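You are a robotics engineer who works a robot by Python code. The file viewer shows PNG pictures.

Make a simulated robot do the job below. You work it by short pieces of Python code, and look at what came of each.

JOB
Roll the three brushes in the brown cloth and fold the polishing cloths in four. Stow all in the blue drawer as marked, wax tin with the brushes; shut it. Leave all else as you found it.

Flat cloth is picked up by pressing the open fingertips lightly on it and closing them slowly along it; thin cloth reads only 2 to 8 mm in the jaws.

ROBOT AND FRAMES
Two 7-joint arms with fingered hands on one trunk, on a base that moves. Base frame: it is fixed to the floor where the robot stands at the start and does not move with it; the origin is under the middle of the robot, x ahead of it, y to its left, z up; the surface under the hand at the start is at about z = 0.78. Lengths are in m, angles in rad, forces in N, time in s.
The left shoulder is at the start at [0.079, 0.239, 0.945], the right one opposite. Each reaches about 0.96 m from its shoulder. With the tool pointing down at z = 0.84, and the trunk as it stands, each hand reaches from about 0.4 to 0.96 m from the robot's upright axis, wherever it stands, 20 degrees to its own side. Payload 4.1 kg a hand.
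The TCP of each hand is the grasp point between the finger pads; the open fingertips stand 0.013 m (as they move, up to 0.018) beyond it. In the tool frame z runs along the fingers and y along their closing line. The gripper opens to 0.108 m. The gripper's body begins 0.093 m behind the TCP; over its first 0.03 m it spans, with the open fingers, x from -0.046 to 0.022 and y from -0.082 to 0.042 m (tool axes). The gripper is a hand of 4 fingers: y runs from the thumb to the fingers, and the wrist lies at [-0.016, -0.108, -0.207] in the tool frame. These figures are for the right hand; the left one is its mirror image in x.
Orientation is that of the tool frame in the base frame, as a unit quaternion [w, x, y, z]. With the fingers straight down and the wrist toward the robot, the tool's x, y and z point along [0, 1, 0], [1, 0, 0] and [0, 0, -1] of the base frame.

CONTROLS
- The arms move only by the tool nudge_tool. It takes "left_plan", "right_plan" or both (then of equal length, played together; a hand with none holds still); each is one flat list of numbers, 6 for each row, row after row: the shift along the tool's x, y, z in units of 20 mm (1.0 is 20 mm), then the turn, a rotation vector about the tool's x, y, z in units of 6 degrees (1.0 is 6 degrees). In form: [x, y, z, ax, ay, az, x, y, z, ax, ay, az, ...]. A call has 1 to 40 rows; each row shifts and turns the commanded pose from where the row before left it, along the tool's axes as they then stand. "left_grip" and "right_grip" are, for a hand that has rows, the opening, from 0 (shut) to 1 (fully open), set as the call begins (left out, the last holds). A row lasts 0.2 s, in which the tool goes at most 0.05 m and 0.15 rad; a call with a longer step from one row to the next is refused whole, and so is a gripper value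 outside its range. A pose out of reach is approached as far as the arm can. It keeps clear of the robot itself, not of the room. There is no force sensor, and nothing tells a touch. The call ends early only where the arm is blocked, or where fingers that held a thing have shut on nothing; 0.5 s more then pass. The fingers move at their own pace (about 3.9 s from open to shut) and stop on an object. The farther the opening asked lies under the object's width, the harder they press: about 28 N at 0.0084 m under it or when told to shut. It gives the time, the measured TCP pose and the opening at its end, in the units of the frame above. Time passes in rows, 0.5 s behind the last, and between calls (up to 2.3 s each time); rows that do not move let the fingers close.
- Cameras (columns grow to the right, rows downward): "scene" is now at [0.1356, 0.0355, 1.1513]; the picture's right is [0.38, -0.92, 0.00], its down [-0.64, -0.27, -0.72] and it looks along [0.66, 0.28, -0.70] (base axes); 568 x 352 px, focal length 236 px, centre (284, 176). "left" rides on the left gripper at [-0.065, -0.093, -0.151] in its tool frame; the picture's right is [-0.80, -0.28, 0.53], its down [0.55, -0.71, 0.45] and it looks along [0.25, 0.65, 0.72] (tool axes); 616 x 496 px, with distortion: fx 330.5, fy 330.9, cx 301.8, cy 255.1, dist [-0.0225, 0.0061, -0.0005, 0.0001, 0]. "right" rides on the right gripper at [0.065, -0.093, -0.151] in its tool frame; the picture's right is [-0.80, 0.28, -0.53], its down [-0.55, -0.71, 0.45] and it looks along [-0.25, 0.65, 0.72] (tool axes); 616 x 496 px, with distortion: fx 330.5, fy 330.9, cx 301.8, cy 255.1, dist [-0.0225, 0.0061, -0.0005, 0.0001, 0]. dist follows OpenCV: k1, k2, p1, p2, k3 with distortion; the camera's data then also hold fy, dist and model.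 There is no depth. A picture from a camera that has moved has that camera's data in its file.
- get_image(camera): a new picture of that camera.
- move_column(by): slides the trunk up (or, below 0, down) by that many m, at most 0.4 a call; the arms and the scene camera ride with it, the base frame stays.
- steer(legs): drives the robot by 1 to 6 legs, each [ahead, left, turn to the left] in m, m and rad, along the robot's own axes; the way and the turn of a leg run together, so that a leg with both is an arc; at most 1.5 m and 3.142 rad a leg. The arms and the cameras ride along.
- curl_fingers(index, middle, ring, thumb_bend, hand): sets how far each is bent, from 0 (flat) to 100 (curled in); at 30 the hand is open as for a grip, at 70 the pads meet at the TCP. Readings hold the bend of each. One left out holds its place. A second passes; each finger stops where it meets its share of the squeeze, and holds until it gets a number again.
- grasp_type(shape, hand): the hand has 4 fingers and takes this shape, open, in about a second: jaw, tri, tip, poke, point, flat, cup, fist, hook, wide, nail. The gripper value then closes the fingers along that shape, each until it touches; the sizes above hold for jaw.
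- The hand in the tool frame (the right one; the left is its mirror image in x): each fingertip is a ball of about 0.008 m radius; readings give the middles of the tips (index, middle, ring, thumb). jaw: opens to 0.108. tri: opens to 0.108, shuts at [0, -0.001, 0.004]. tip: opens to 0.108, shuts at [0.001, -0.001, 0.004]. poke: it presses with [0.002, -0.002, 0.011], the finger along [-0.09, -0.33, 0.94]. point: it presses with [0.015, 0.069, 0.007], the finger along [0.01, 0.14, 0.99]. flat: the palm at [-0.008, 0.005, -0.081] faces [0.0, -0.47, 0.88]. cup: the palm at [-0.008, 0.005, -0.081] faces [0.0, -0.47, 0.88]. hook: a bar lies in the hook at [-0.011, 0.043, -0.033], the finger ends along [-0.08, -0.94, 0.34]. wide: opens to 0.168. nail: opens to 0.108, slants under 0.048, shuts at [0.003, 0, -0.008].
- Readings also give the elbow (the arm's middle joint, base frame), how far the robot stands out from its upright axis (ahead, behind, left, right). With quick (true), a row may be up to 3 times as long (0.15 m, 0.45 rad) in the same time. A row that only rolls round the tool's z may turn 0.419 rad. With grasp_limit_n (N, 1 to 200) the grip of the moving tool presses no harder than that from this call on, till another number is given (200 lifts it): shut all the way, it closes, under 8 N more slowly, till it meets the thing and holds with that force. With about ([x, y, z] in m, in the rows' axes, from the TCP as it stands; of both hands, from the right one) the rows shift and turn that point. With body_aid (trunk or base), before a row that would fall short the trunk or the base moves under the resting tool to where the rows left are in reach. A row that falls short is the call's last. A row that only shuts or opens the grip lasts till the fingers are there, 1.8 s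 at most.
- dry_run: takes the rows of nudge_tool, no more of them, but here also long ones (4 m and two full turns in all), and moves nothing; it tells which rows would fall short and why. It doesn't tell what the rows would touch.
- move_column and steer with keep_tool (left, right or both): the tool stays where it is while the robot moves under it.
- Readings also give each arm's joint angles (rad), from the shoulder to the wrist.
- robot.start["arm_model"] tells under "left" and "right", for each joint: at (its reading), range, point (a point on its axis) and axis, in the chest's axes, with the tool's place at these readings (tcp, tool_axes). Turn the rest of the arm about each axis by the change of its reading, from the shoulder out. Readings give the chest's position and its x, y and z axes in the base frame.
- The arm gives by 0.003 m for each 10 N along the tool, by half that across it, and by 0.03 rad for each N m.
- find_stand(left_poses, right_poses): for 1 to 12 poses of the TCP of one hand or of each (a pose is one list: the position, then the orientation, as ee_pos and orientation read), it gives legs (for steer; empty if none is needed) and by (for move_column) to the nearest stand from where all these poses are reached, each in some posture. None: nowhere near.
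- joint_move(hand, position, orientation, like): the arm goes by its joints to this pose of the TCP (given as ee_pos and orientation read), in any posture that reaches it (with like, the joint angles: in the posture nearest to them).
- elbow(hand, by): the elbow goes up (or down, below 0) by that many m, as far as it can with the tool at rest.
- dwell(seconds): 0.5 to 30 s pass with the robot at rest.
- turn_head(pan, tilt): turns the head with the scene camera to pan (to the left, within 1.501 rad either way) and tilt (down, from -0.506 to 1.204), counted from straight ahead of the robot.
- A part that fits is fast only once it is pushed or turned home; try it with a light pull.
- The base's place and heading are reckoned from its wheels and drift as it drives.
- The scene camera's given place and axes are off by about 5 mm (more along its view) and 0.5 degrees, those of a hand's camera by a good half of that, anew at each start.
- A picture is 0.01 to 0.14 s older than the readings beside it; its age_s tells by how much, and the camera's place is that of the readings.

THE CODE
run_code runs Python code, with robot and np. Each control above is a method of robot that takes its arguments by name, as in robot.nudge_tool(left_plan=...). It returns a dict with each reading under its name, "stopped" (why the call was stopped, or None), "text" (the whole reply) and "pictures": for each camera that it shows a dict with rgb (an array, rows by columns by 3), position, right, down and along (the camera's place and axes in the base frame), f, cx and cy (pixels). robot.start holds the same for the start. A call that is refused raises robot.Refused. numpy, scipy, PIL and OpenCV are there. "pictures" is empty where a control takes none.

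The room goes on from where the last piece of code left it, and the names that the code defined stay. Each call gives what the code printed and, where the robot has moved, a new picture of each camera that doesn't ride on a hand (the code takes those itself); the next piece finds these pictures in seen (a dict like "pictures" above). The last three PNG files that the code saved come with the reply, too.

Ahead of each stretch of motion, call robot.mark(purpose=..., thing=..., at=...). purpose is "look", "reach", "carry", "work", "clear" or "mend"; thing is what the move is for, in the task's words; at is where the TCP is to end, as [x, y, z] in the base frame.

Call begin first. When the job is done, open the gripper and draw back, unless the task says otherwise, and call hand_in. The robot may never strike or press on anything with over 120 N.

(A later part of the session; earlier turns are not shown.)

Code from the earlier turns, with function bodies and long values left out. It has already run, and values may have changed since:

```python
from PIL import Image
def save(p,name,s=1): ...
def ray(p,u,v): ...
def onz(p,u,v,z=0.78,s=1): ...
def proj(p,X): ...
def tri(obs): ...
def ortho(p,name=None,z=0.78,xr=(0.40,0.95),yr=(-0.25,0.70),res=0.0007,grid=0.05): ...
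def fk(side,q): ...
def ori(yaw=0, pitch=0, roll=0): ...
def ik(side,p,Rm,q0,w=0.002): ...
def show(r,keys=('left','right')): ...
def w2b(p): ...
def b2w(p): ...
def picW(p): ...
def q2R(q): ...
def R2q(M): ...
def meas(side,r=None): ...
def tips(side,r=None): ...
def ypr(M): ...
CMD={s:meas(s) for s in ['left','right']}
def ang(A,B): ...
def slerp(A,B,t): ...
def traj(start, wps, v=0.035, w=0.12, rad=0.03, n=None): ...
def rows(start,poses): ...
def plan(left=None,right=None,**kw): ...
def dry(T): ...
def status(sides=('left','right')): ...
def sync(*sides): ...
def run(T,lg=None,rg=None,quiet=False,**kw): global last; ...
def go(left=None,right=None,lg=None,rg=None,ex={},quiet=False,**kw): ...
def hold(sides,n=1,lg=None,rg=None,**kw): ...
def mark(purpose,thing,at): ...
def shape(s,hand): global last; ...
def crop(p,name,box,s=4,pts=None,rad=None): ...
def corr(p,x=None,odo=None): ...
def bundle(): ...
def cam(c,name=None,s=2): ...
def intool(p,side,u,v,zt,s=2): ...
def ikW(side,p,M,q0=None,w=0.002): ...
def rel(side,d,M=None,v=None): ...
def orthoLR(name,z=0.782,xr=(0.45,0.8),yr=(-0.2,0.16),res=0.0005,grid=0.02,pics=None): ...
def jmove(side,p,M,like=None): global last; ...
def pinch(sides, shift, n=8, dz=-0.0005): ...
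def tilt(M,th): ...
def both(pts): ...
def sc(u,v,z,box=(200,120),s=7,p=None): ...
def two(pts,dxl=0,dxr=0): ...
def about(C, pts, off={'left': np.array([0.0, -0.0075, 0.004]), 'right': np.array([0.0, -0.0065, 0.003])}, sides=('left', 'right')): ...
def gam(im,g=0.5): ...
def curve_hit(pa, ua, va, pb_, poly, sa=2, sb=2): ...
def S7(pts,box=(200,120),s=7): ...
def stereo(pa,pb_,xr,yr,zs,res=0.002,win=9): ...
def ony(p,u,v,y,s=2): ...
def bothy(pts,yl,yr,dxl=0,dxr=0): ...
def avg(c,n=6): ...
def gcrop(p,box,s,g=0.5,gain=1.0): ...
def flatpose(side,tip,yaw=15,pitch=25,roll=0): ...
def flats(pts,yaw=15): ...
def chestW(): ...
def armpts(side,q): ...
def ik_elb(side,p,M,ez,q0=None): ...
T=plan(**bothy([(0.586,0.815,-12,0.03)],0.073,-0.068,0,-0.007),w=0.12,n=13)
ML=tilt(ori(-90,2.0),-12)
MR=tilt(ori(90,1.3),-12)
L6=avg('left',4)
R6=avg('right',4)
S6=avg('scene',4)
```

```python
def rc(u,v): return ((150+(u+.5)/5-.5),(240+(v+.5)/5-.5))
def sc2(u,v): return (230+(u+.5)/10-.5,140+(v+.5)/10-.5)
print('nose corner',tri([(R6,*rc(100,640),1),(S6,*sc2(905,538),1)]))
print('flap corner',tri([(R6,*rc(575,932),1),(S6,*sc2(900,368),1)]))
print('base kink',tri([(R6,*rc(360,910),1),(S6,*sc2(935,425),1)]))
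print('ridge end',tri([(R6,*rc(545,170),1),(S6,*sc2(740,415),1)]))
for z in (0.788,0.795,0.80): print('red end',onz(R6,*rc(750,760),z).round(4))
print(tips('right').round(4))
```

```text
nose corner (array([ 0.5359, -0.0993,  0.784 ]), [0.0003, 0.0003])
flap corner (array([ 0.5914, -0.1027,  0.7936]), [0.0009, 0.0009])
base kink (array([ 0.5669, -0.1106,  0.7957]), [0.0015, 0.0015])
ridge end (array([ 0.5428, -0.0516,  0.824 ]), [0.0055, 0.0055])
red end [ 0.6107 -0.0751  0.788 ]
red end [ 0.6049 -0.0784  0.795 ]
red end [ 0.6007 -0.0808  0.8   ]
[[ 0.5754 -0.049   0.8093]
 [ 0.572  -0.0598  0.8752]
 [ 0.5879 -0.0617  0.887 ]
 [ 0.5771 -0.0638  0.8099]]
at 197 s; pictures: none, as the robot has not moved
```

```python
mark('mend','brown cloth',CMD['right'][0])
run(plan(left=[rel('left',[-0.008,0.004,0.014],None,0.005)],right=[rel('right',[0,-0.002,0],None,0.005)],n=5),rg=0.25)
L6=avg('left',3); R6=avg('right',3);S6=avg('scene',3)
Image.fromarray(gcrop(R6,(150,200,380,496),4,0.6,1.6)).save('R.png');Image.fromarray(gcrop(L6,(220,100,440,400),4,0.6,1.4)).save('L.png')
Image.fromarray(gcrop(S6,(230,140,350,210),10,0.7,1.3)).save('S.png')
```

```text
t 198.1 stopped None chest z 1.1217
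  left [0.5739 0.0626 0.8292] [-90.3   2.   12.1] err mm [ 1.  -0.4  0.3] deg 0.2 w 0.0 tip bend [69.0, 100.0, 100.0, 70.0] tipz [0.8236 0.892  0.9046 0.825 ] q [ 1.5   1.   -1.78  2.12  1.23 -0.38 -0.06] elb [0.41 0.46 1.18]
  right [ 0.5769 -0.0569  0.8135] [ 90.1   1.1 -11.9] err mm [ 0.9 -0.9 -0.9] deg 0.2 w 0.0266 tip bend [59.0, 93.0, 95.0, 60.0] tipz [0.8089 0.8652 0.8768 0.81  ] q [ 1.42  0.98 -1.7   2.09  1.23 -0.45 -0.1 ] elb [ 0.41 -0.45  1.15]
at 198 s; pictures: scene, R.png, L.png, S.png
```

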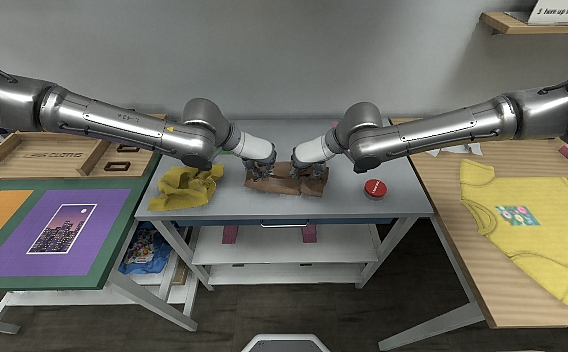

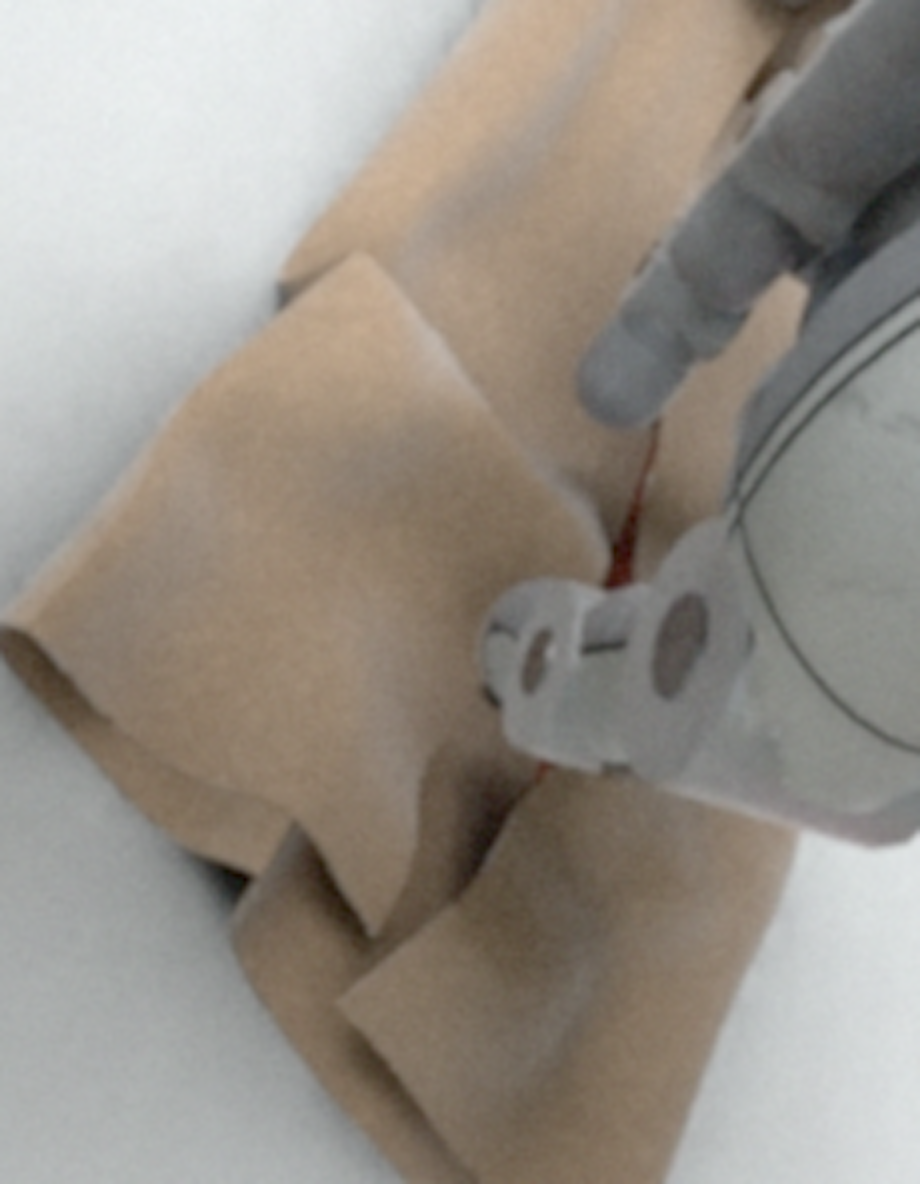

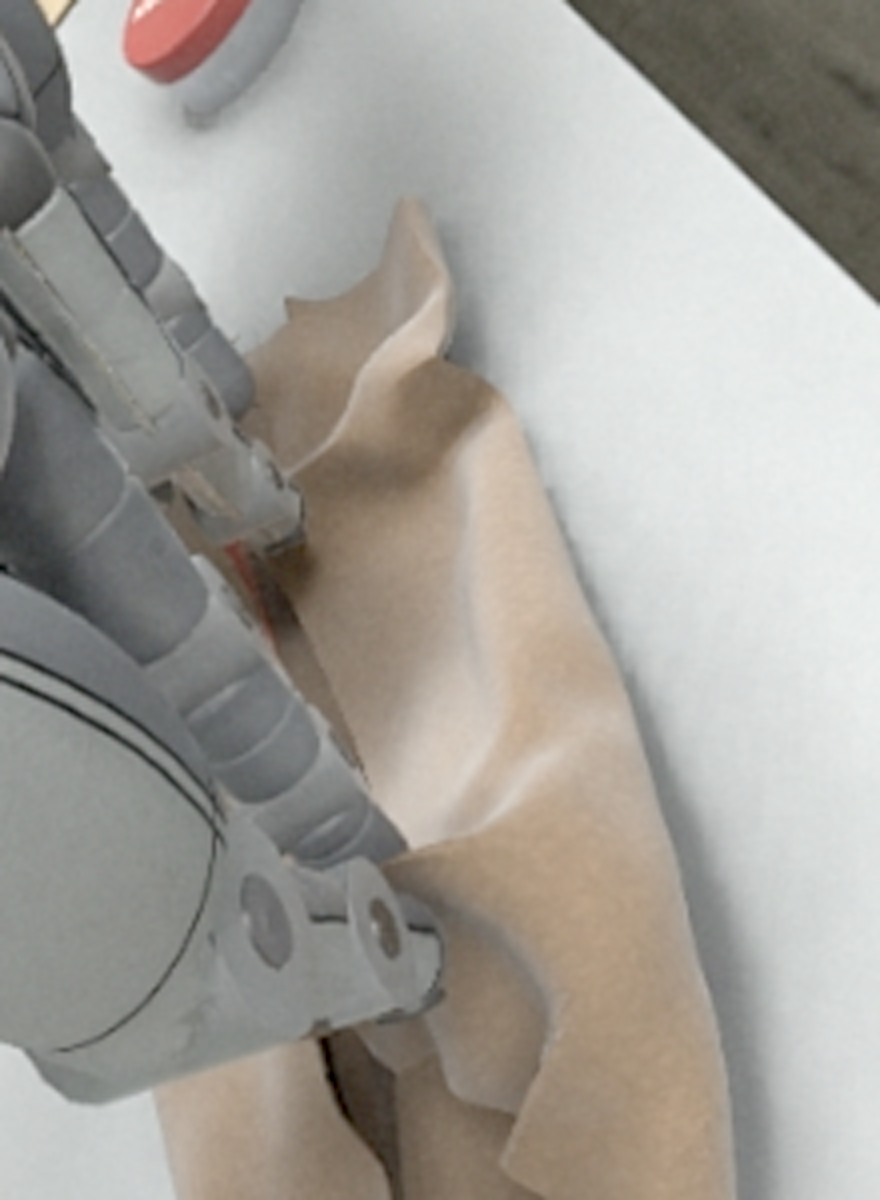

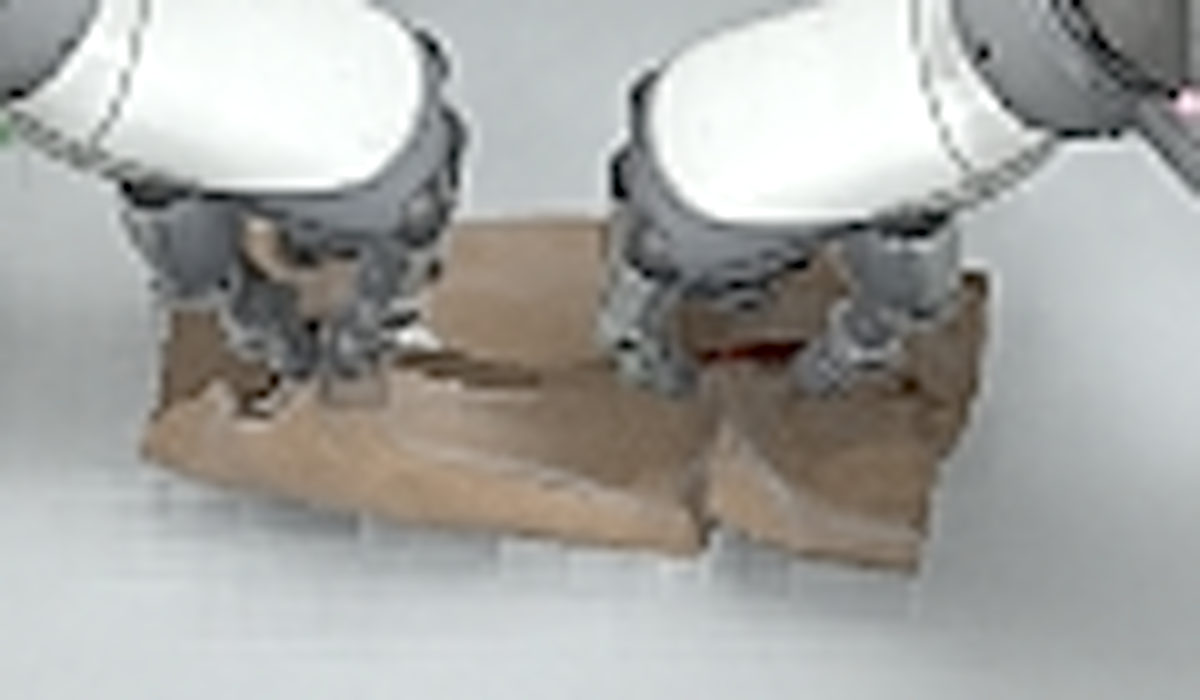

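```python
mark('mend','brown cloth',[0.565,0.062,0.865])
run(plan(left=[([0.566,0.062,0.868],None,0.008)],right=[([0.572,-0.064,0.858],None,0.01)]),rg=0.35)
def look3(rb=(120,200,380,496),lb=(220,130,480,496),sb=(230,130,350,210)):
    global L6,R6,S6
    L6=avg('left',3); R6=avg('right',3);S6=avg('scene',3)
    Image.fromarray(gcrop(R6,rb,4,0.65,1.5)).save('R.png');Image.fromarray(gcrop(L6,lb,3,0.65,1.4)).save('L.png')
    Image.fromarray(gcrop(S6,sb,10,0.7,1.3)).save('S.png')
look3()
```

```text
t 199.6 stopped None chest z 1.1217
  left [0.5669 0.061  0.8684] [-90.4   2.   12.1] err mm [ 0.9 -1.   0.4] deg 0.1 w 0.0 tip bend [69.0, 100.0, 100.0, 70.0] tipz [0.8628 0.9312 0.9438 0.8642] q [ 1.58  1.04 -1.77  2.17  1.32 -0.41 -0.07] elb [0.4  0.46 1.21]
  right [ 0.5723 -0.065   0.8574] [ 90.1   1.1 -12. ] err mm [ 0.3 -1.  -0.6] deg 0.2 w 0.0355 tip bend [55.0, 93.0, 95.0, 56.0] tipz [0.8533 0.9091 0.9207 0.8539] q [ 1.5   1.04 -1.68  2.15  1.35 -0.48 -0.14] elb [ 0.4  -0.46  1.19]
at 200 s; pictures: scene, R.png, L.png, S.png
```

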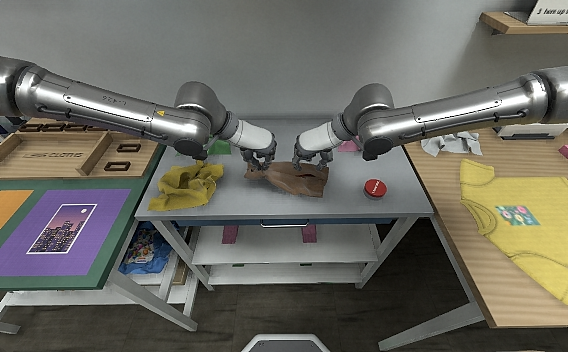

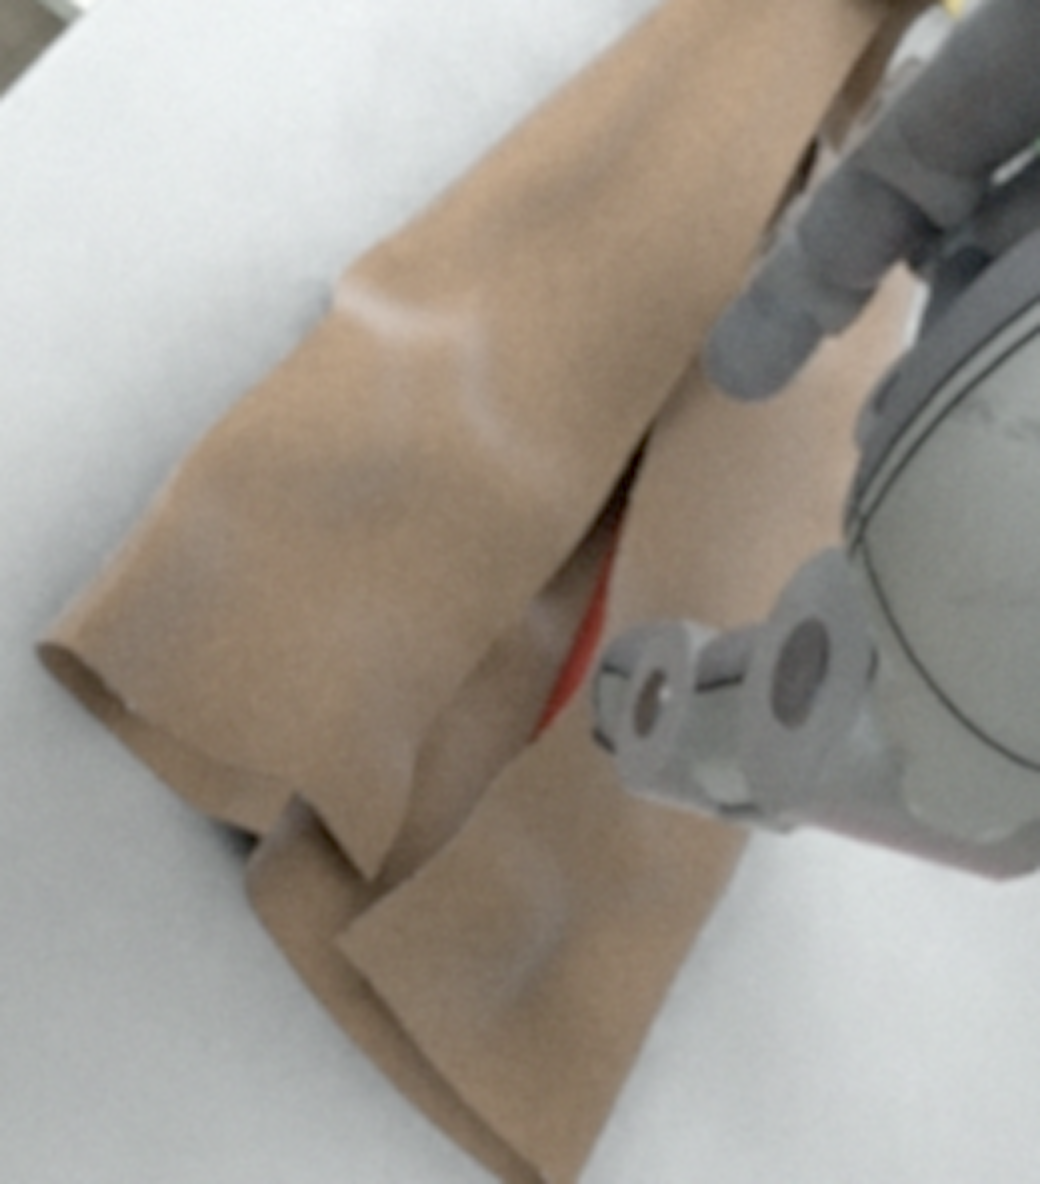

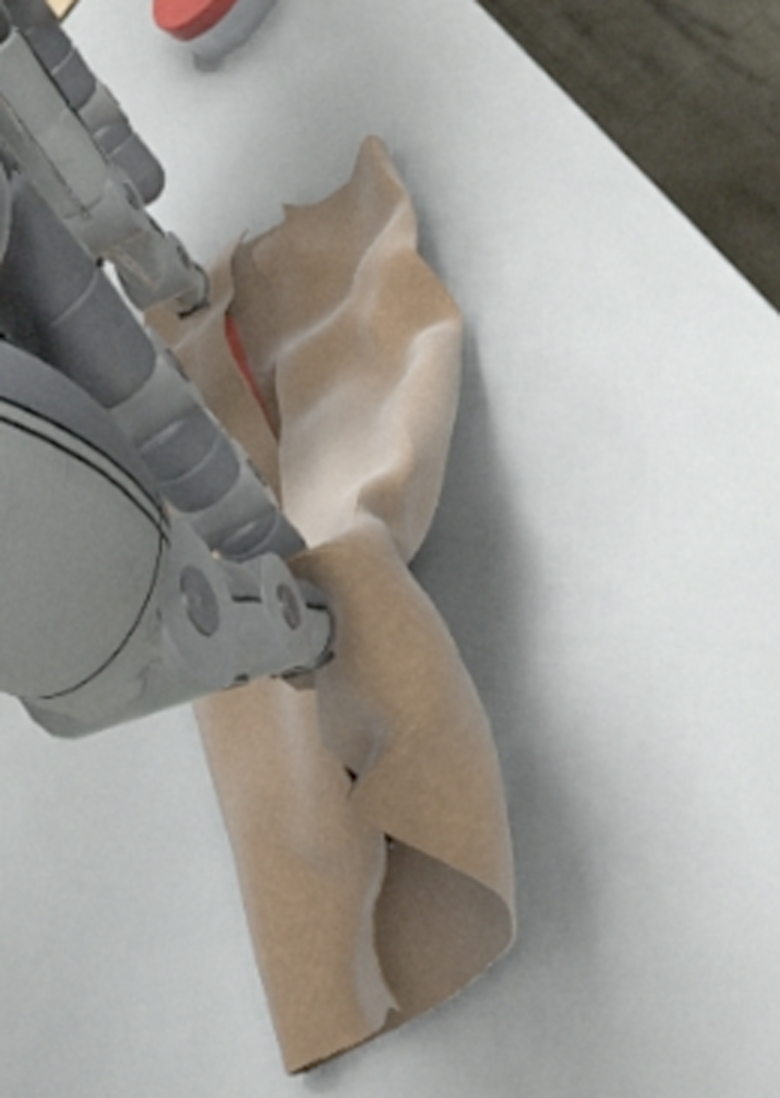

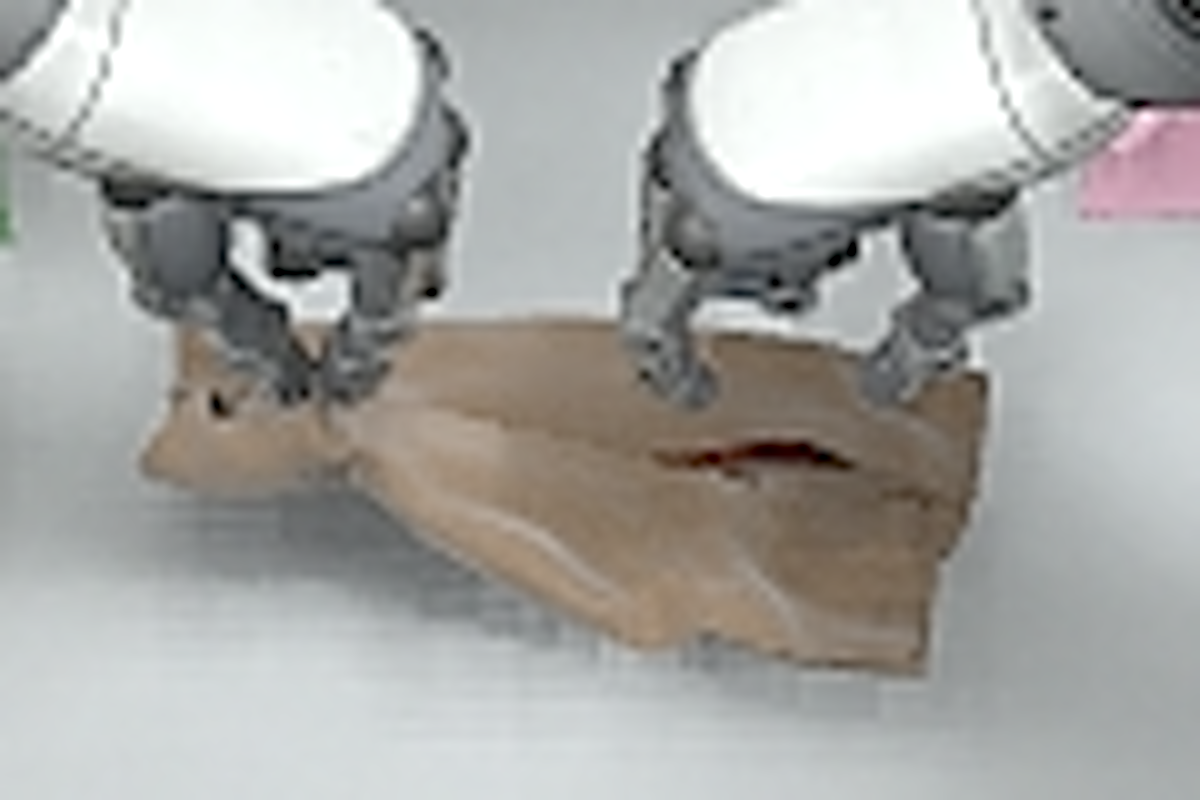

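```python
def cc(box,s): return lambda u,v:(box[0]+(u+.5)/s-.5,box[1]+(v+.5)/s-.5)
rc=cc((120,200),4);sc2=cc((230,130),10);lc=cc((220,130),3)
polyS=[sc2(*p) for p in [(350,400),(400,402),(550,430),(680,462),(760,478),(850,490),(930,505)]]
polyL=[lc(*p) for p in [(305,548),(283,520),(278,440),(275,365),(262,360)]]
for u,v in [(880,15),(770,215),(700,350),(640,440),(590,515),(530,600),(470,675),(420,740),(372,878)]:
    print((u,v),curve_hit(R6,*rc(u,v),S6,polyS,1,1),curve_hit(R6,*rc(u,v),L6,polyL,1,1))
print('far corner',tri([(R6,*rc(338,940),1),(L6,*lc(247,232),1)]))
for z in (0.783,): print('far fold R',onz(S6,*sc2(988,375),z).round(4),onz(S6,*sc2(580,318),0.793).round(4),'L',onz(L6,*lc(292,1072),z).round(4))
print('red',onz(R6,*rc(590,630),0.79).round(4),onz(S6,*sc2(780,452),0.79).round(4))
```

```text
(880, 15) (array([0.5806, 0.059 , 0.8468]), np.float64(1.91)) (array([0.5736, 0.0439, 0.8563]), np.float64(10.57))
(770, 215) (array([0.5881, 0.0192, 0.8222]), np.float64(0.05)) (array([0.5883, 0.0195, 0.8219]), np.float64(0.01))
(700, 350) (array([ 0.5925, -0.0075,  0.8085]), np.float64(0.05)) (array([ 0.5935, -0.0063,  0.807 ]), np.float64(0.07))
(640, 440) (array([ 0.5914, -0.0279,  0.8017]), np.float64(0.05)) (array([ 0.5919, -0.0272,  0.8007]), np.float64(0.05))
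(590, 515) (array([ 0.5894, -0.0447,  0.7981]), np.float64(0.03)) (array([ 0.5869, -0.0474,  0.8024]), np.float64(0.0))
(530, 600) (array([ 0.5854, -0.064 ,  0.7968]), np.float64(0.02)) (array([ 0.5911, -0.0589,  0.7868]), np.float64(1.93))
(470, 675) (array([ 0.5782, -0.0821,  0.8011]), np.float64(0.01)) (array([ 0.5934, -0.0705,  0.7731]), np.float64(6.53))
(420, 740) (array([ 0.5743, -0.0947,  0.8021]), np.float64(0.01)) (array([ 0.5953, -0.0808,  0.7619]), np.float64(9.9))
(372, 878) (array([ 0.5848, -0.11  ,  0.7858]), np.float64(0.02)) (array([ 0.6071, -0.0999,  0.7437]), np.float64(8.02))
far corner (array([ 0.5825, -0.1198,  0.7877]), [0.0002, 0.0002])
far fold R [ 0.6401 -0.1368  0.783 ] [ 0.6574 -0.0077  0.793 ] L [0.6664 0.1189 0.783 ]
red [ 0.6031 -0.0586  0.79  ] [ 0.6024 -0.0676  0.79  ]
at 200 s; pictures: none, as the robot has not moved
```

```python
mark('mend','brown cloth',[0.525,0.06,0.868])
run(plan(left=[([0.525,0.06,0.868],None,0.008)],right=[([0.565,-0.075,0.868],ori(45,0),0.01)],w=0.12))
L6=avg('left',3); R6=avg('right',3);S6=avg('scene',3)
rb=(100,130,420,460);lb=(150,130,470,496);sb=(230,130,350,215)
Image.fromarray(gcrop(R6,rb,3,0.65,1.5)).save('R.png');Image.fromarray(gcrop(L6,lb,3,0.65,1.4)).save('L.png');Image.fromarray(gcrop(S6,sb,10,0.7,1.3)).save('S.png')
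```

```text
t 201.5 stopped None chest z 1.1246
  left [0.5256 0.0593 0.8676] [-90.3   2.   12.1] err mm [ 0.6 -0.7 -0.4] deg 0.2 w 0.0 tip bend [69.0, 100.0, 100.0, 70.0] tipz [0.862  0.9304 0.943  0.8634] q [ 1.5   1.08 -1.72  2.29  1.1  -0.48  0.11] elb [0.39 0.48 1.19]
  right [ 0.565  -0.0757  0.8675] [44.9 -0.  -0.3] err mm [ 0.  -0.7 -0.5] deg 0.3 w 0.0355 tip bend [55.0, 93.0, 95.0, 56.0] tipz [0.8628 0.9185 0.9269 0.8642] q [ 1.28  1.04 -1.47  2.26  0.83 -0.89  0.96] elb [ 0.38 -0.48  1.13]
at 202 s; pictures: scene, R.png, L.png, S.png
```

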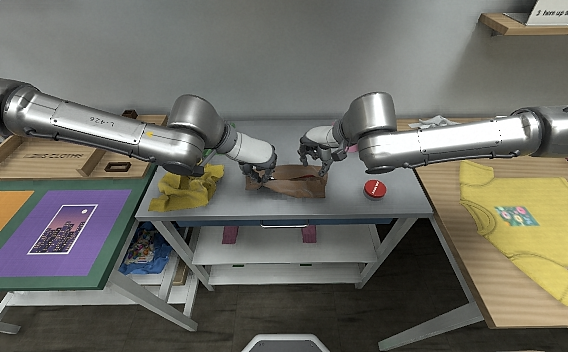

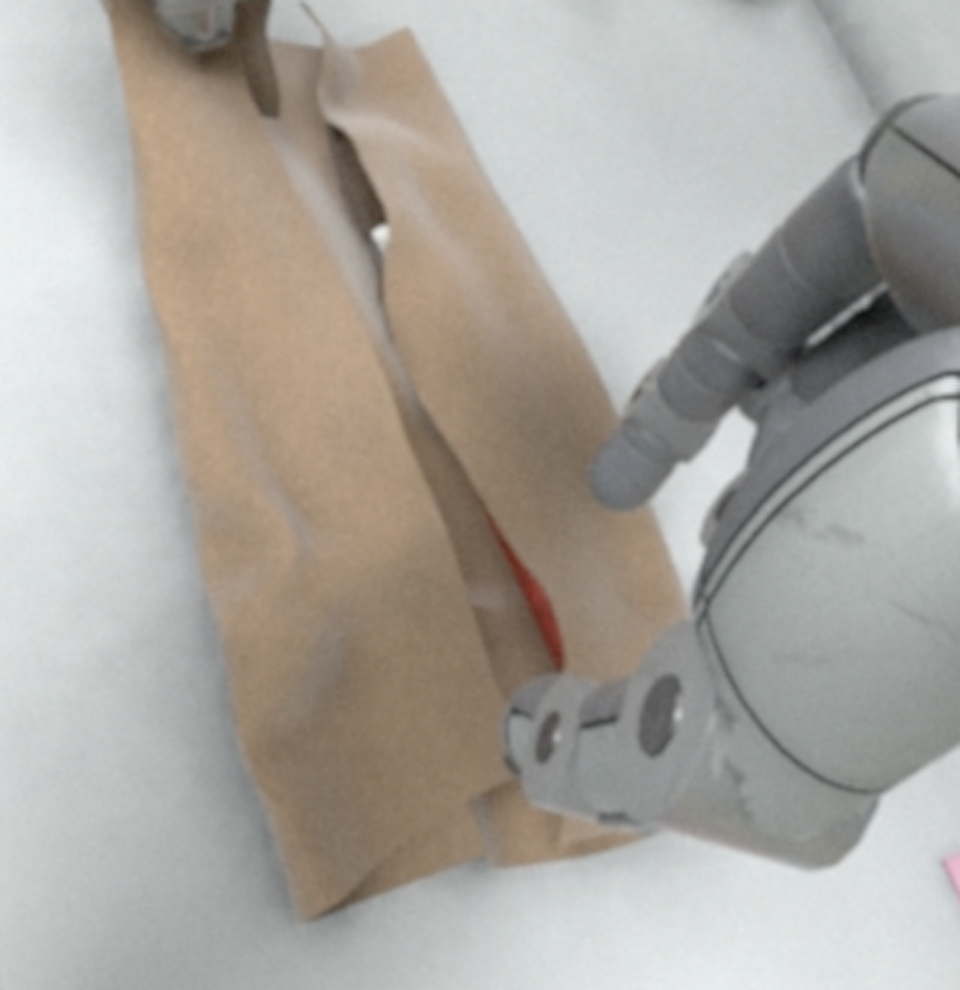

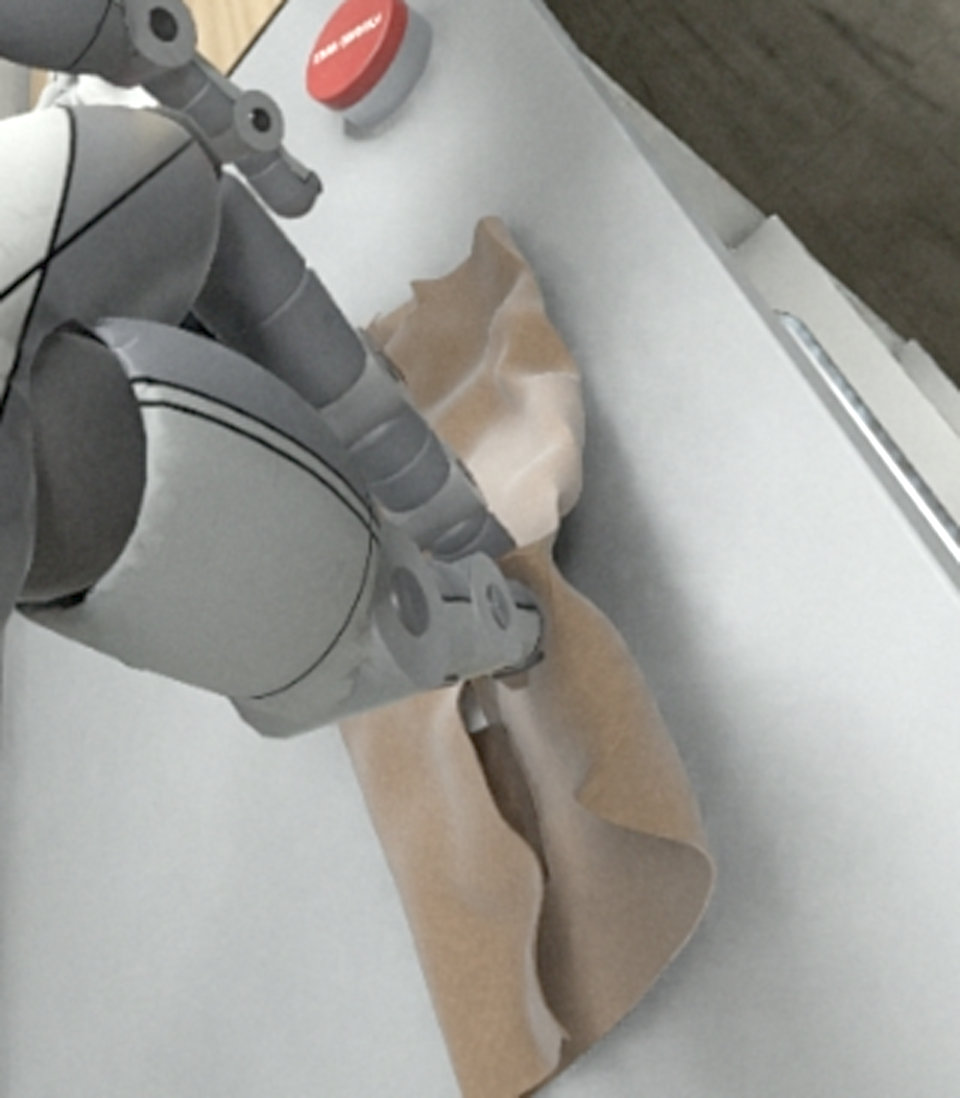

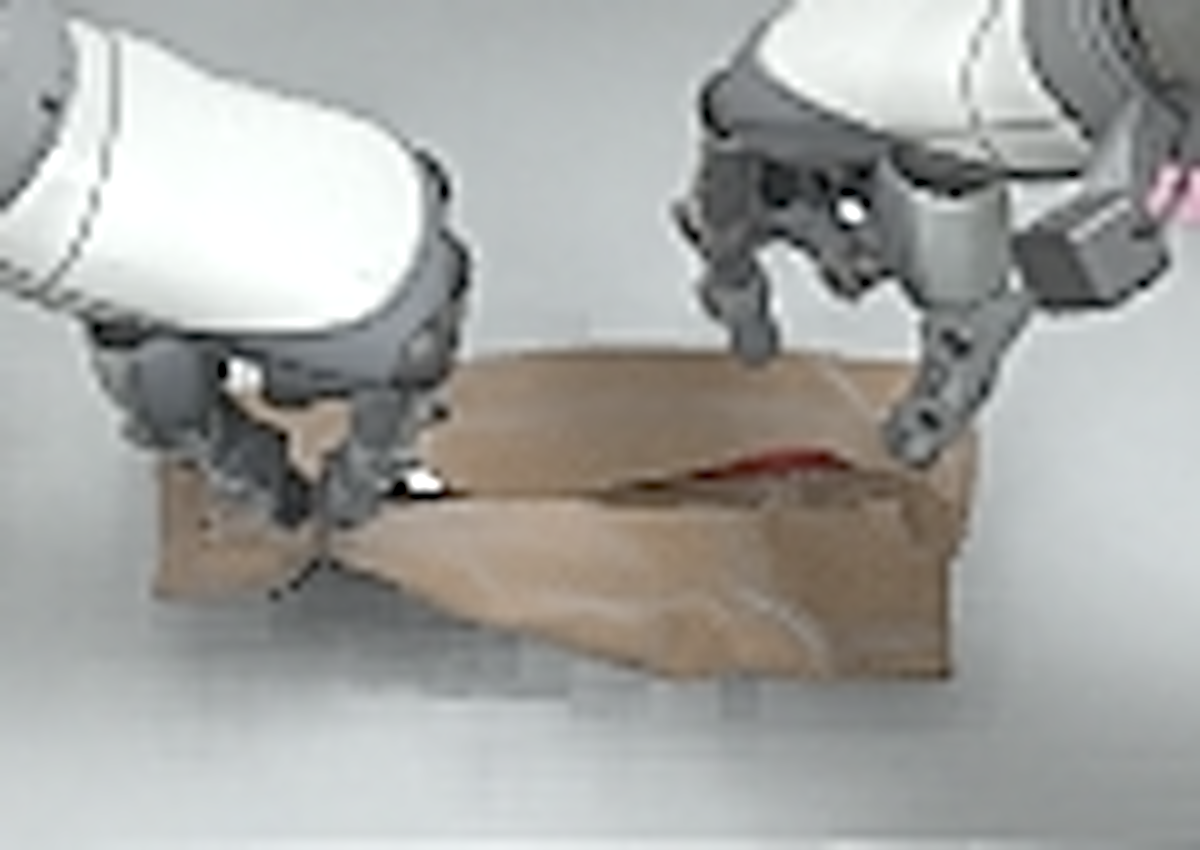

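```python
rc=cc(rb,3);sc2=cc(sb,10);lc=cc(lb,3)
polyS=[sc2(*p) for p in [(380,502),(500,498),(620,502),(700,506),(790,508),(870,505),(905,498)]]
for u,v in [(300,195),(360,315),(400,420),(440,520),(470,600),(495,680)]:
    print((u,v),curve_hit(R6,*rc(u,v),S6,polyS,1,1))
polyS2=[sc2(*p) for p in [(440,490),(530,495),(610,490),(700,468),(780,452),(830,453),(870,472),(930,485)]]
for u,v in [(385,310),(420,400),(485,505),(530,575),(555,625),(563,665)]:
    print('far',(u,v),curve_hit(R6,*rc(u,v),S6,polyS2,1,1))
print('red',onz(R6,*rc(535,610),0.789).round(4),'ferrule',tri([(R6,*rc(378,232),1),(S6,*sc2(422,482),1)]))
print('far fold L',onz(R6,*rc(408,30),0.784).round(4),'mid',onz(S6,*sc2(600,346),0.793).round(4),'nose R',onz(R6,*rc(312,918),0.783).round(4))
ortho(R6,'O.png',z=0.79,xr=(0.50,0.70),yr=(-0.17,0.15),res=0.0003,grid=0.02);
```

```text
(300, 195) (array([0.5478, 0.0271, 0.8367]), np.float64(0.04))
(360, 315) (array([0.5617, 0.0051, 0.8198]), np.float64(0.05))
(400, 420) (array([ 0.5676, -0.0192,  0.8113]), np.float64(0.0))
(440, 520) (array([ 0.5759, -0.0421,  0.7992]), np.float64(0.03))
(470, 600) (array([ 0.5798, -0.0621,  0.7935]), np.float64(0.05))
(495, 680) (array([ 0.5769, -0.0824,  0.7975]), np.float64(0.0))
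far (385, 310) (array([0.5791, 0.0152, 0.802 ]), np.float64(0.04))
far (420, 400) (array([ 0.5807, -0.0108,  0.8009]), np.float64(0.03))
far (485, 505) (array([ 0.5854, -0.0426,  0.8058]), np.float64(0.0))
far (530, 575) (array([ 0.5929, -0.0618,  0.8026]), np.float64(0.01))
far (555, 625) (array([ 0.598 , -0.0748,  0.7977]), np.float64(0.01))
far (563, 665) (array([ 0.5968, -0.0846,  0.7967]), np.float64(0.01))
red [ 0.5996 -0.0688  0.789 ] ferrule (array([0.5865, 0.0407, 0.7993]), [0.0001, 0.0001])
far fold L [0.6341 0.1314 0.784 ] mid [ 0.6478 -0.0138  0.793 ] nose R [ 0.5266 -0.1139  0.783 ]
at 202 s; pictures: O.png
```

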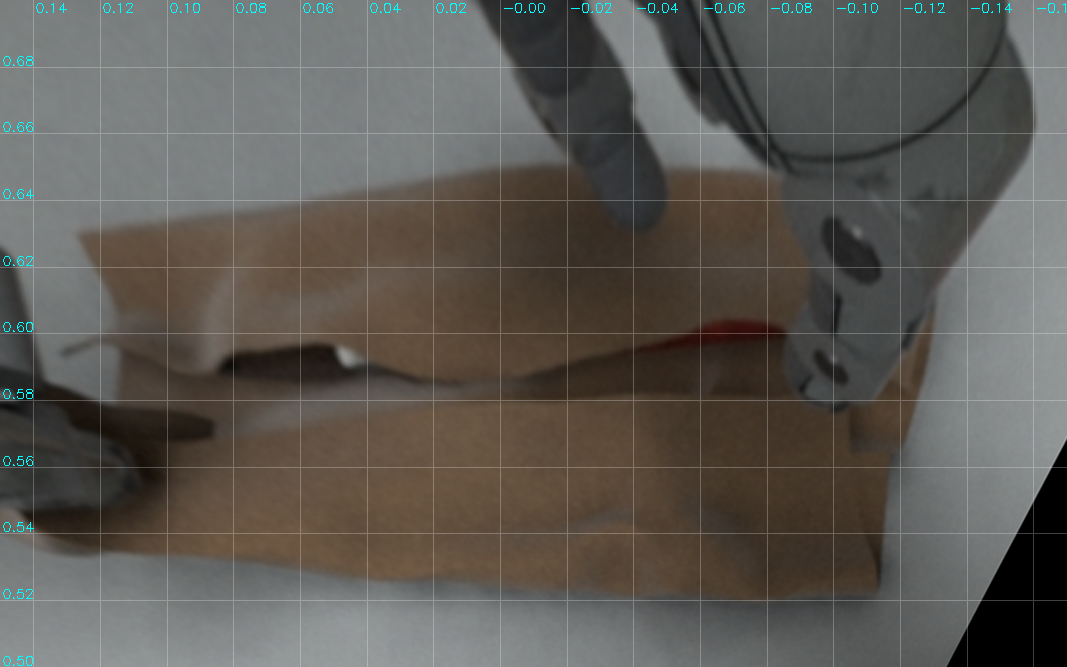

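```python
MR=tilt(ori(58,-8),28)
ib=np.array([0.0005,0.0215,0.004]);tb=np.array([-0.001,-0.0222,0.003])
print('tool y',MR[:,1].round(2),'z',MR[:,2].round(2),'shaft',(MR@np.array([0,0.55,-0.83])).round(2))
path=[(0.603,-0.012,0.825),(0.583,-0.02,0.803),(0.556,-0.028,0.798)]
for b in path:
    p=np.array(b)-MR@ib
    print(np.round(p,3),'thumb',(p+MR@tb).round(3),'cam',(p+MR@np.array([0.065,-0.093,-0.151])).round(3),'knuckle',(p+MR@np.array([0.012,0.04,-0.075])).round(3))
pl,Ml=CMD['left'];print('left knuckle',(pl+Ml@np.array([-0.012,0.042,-0.075])).round(3),'back',(pl+Ml@np.array([0,0.02,-0.13])).round(3))
T=plan(right=[(np.array(path[0])-MR@ib,MR,0.02),(np.array(path[1])-MR@ib,MR,0.008),(np.array(path[2])-MR@ib,MR,0.007)],rad=0.006);dry(T)
```

```text
tool y [ 0.4   0.84 -0.37] z [-0.53 -0.12 -0.84] shaft [0.66 0.56 0.49]
[ 0.597 -0.03   0.836] thumb [ 0.587 -0.049  0.841] cam [ 0.591 -0.056  1.023] knuckle [0.644 0.019 0.889]
[ 0.577 -0.038  0.814] thumb [ 0.567 -0.057  0.819] cam [ 0.571 -0.064  1.001] knuckle [0.624 0.011 0.867]
[ 0.55  -0.046  0.809] thumb [ 0.54  -0.065  0.814] cam [ 0.544 -0.072  0.996] knuckle [0.597 0.003 0.862]
left knuckle [0.497 0.021 0.94 ] back [0.498 0.045 0.996]
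DRY 13 rows: every row is in reach
right fingertips at the last pose, as now bent (base frame): [[0.646, 0.224, 0.795], [0.672, 0.203, 0.849], [0.689, 0.192, 0.85], [0.631, 0.177, 0.815]]
at 202 s; pictures: scene
```

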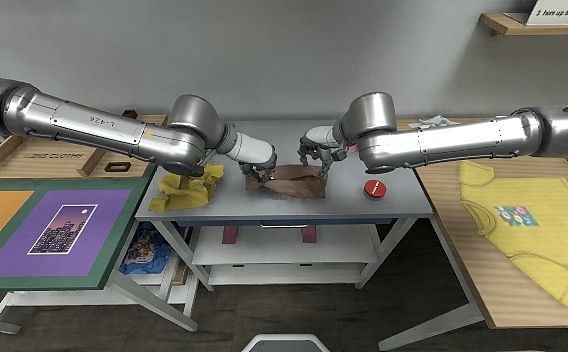

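```python
mark('mend','brown cloth',[0.55,-0.046,0.809])
run(T,rg=0.25)
print(tips('right')[[0,3]].round(4))
L6=avg('left',3); R6=avg('right',3);S6=avg('scene',3)
rb=(130,150,450,496);lb=(150,130,470,496);sb=(230,130,350,215)
Image.fromarray(gcrop(R6,rb,3,0.65,1.5)).save('R.png');Image.fromarray(gcrop(L6,lb,3,0.65,1.4)).save('L.png');Image.fromarray(gcrop(S6,sb,10,0.7,1.3)).save('S.png')
```

```text
t 204.8 stopped None chest z 1.1206
  right [ 0.5507 -0.046   0.8077] [ 64.5 -21.5  25.3] err mm [ 0.7 -0.1 -1.4] deg 0.2 w 0.0259 tip bend [60.0, 93.0, 95.0, 61.0] tipz [0.7963 0.848  0.8502 0.8133] q [ 1.41  0.78 -1.51  1.76  1.88 -0.97  0.2 ] elb [ 0.44 -0.39  1.13]
[[ 0.5562 -0.0293  0.7963]
 [ 0.5409 -0.0655  0.8133]]
at 205 s; pictures: scene, R.png, L.png, S.png
```

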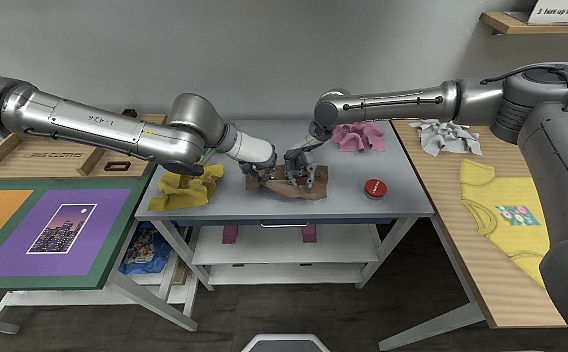

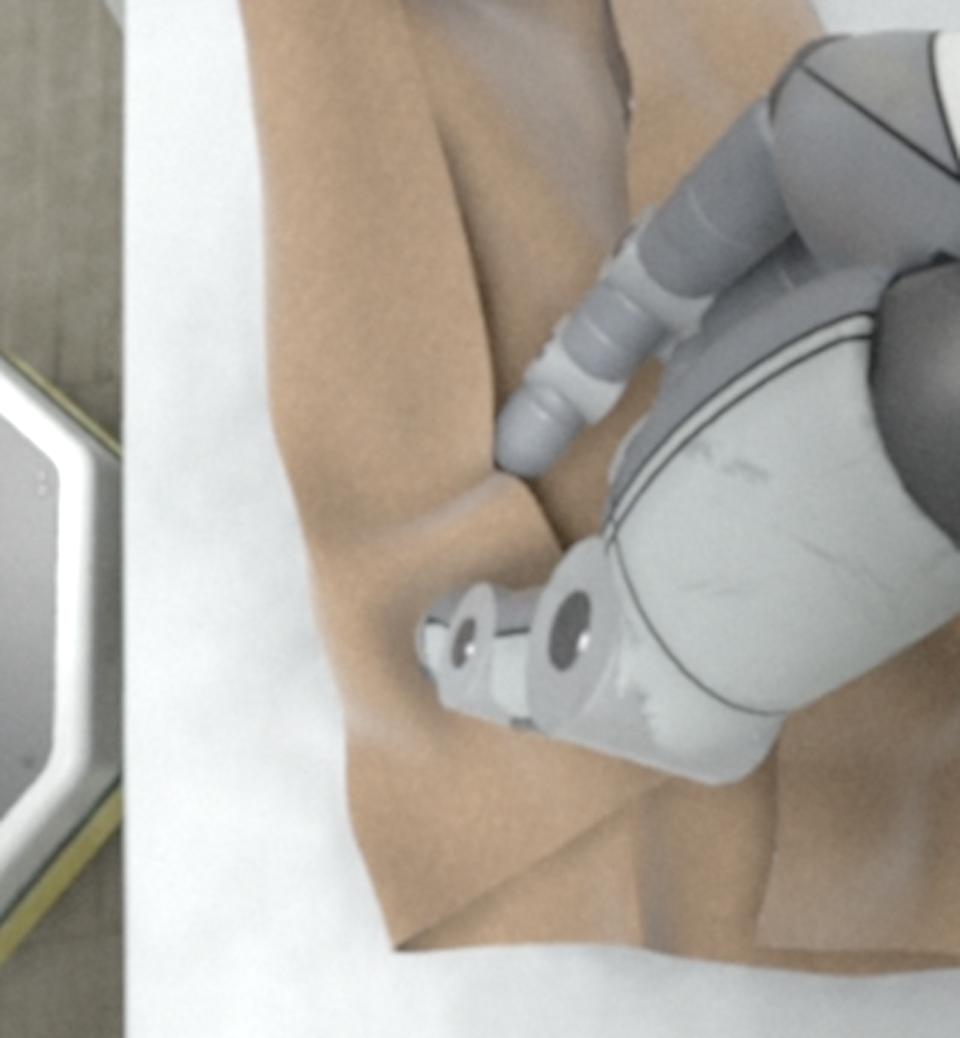

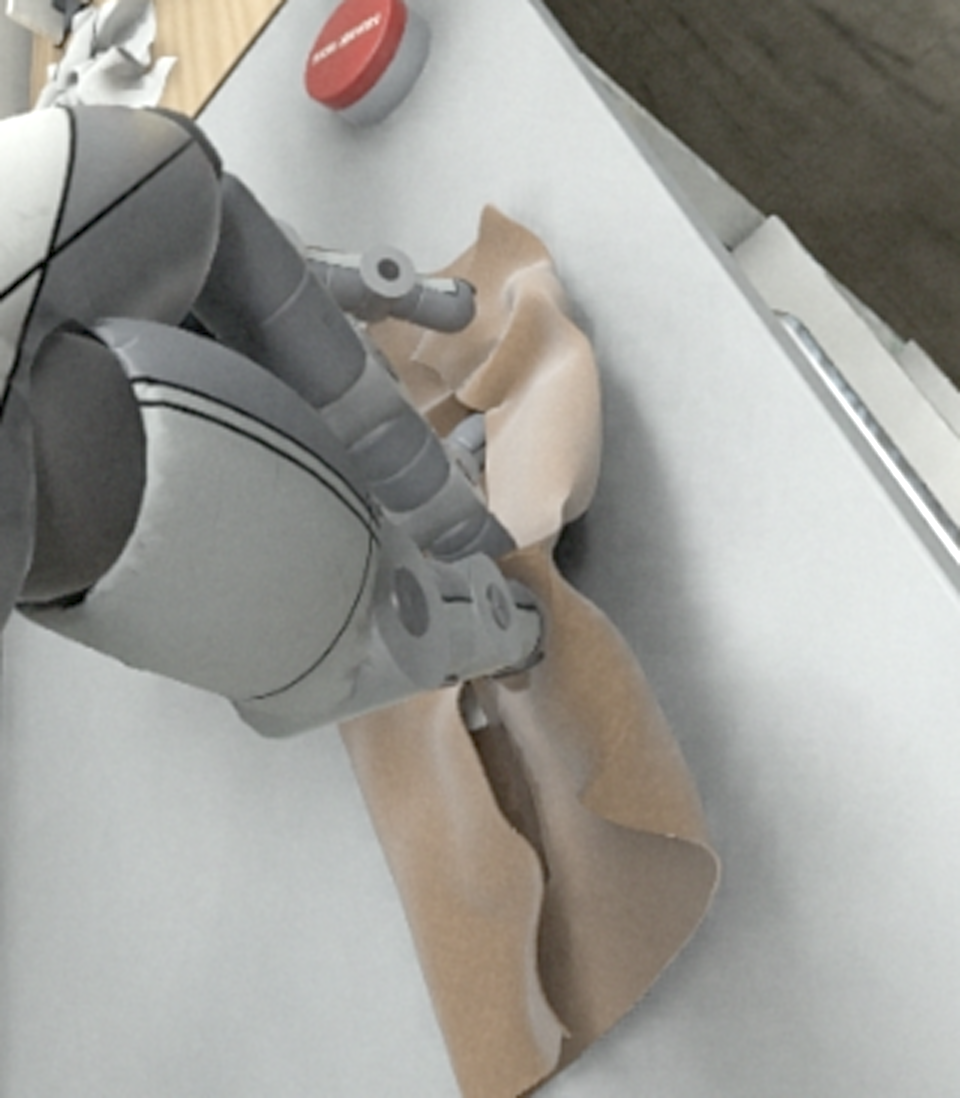

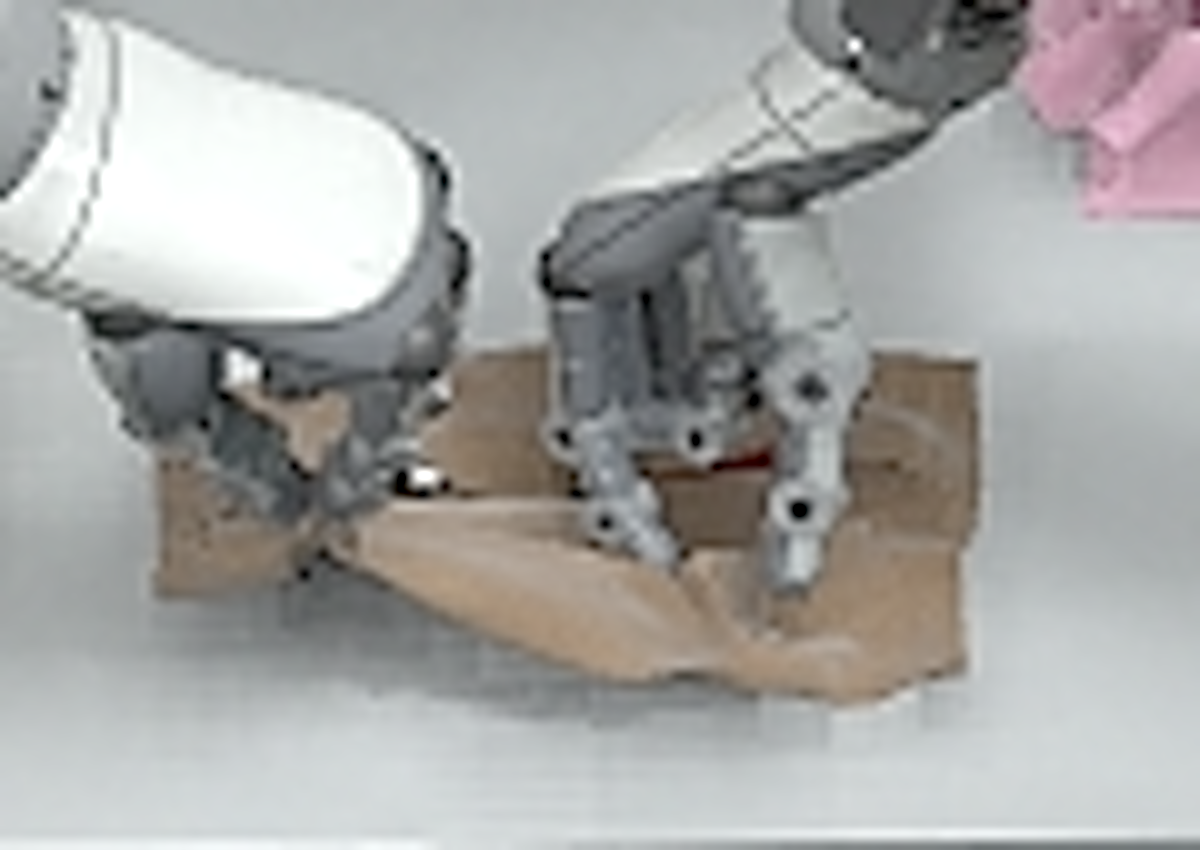

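```python
rc=cc(rb,3);sc2=cc(sb,10);lc=cc(lb,3)
polyL=[lc(*p) for p in [(490,520),(487,460),(485,410),(462,402),(455,390),(440,370),(412,357)]]
for u,v in [(440,140),(470,250),(490,360),(497,450),(510,472),(527,480),(545,512),(560,545)]:
    print((u,v),curve_hit(R6,*rc(u,v),L6,polyL,1,1))
polyS=[sc2(*p) for p in [(682,570),(690,553),(750,552),(770,550)]]
for u,v in [(510,472),(527,480),(545,512),(560,545)]:
    print('S',(u,v),curve_hit(R6,*rc(u,v),S6,polyS,1,1))
print('nose corner',tri([(R6,*rc(396,950),1),(L6,*lc(488,204),1)]))
for u,v in [(265,200),(270,400),(310,550),(345,720),(350,810)]: print('nose',onz(R6,*rc(u,v),0.795).round(4))
for u,v in [(600,440),(590,345),(565,315),(555,270)]: print('noseL',[ony(L6,*lc(u,v),y,1).round(3) for y in (-0.02,-0.05,-0.08)])
```

```text
(440, 140) (array([0.545 , 0.0213, 0.8253]), np.float64(0.35))
(470, 250) (array([0.5485, 0.0034, 0.8145]), np.float64(0.12))
(490, 360) (array([ 0.5502, -0.0159,  0.8057]), np.float64(0.1))
(497, 450) (array([ 0.5492, -0.0349,  0.813 ]), np.float64(0.09))
(510, 472) (array([ 0.5512, -0.0385,  0.8101]), np.float64(0.05))
(527, 480) (array([ 0.5544, -0.0391,  0.8031]), np.float64(0.01))
(545, 512) (array([ 0.5573, -0.0448,  0.7989]), np.float64(0.03))
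(560, 545) (array([ 0.5595, -0.0509,  0.7962]), np.float64(0.02))
S (510, 472) (array([ 0.5514, -0.0374,  0.8037]), np.float64(0.04))
S (527, 480) (array([ 0.5546, -0.0386,  0.8001]), np.float64(0.05))
S (545, 512) (array([ 0.5575, -0.0444,  0.7963]), np.float64(0.02))
S (560, 545) (array([ 0.5598, -0.0506,  0.7936]), np.float64(0.02))
nose corner (array([ 0.523 , -0.1149,  0.79  ]), [0.0006, 0.0006])
nose [0.507  0.0281 0.795 ]
nose [ 0.5062 -0.016   0.795 ]
nose [ 0.5125 -0.0461  0.795 ]
nose [ 0.517  -0.0768  0.795 ]
nose [ 0.5168 -0.0916  0.795 ]
noseL [array([ 0.534, -0.02 ,  0.769]), array([ 0.552, -0.05 ,  0.73 ]), array([ 0.569, -0.08 ,  0.692])]
noseL [array([ 0.509, -0.02 ,  0.803]), array([ 0.522, -0.05 ,  0.771]), array([ 0.535, -0.08 ,  0.738])]
noseL [array([ 0.505, -0.02 ,  0.818]), array([ 0.518, -0.05 ,  0.788]), array([ 0.53 , -0.08 ,  0.758])]
noseL [array([ 0.497, -0.02 ,  0.832]), array([ 0.507, -0.05 ,  0.805]), array([ 0.518, -0.08 ,  0.777])]
at 205 s; pictures: none, as the robot has not moved
```

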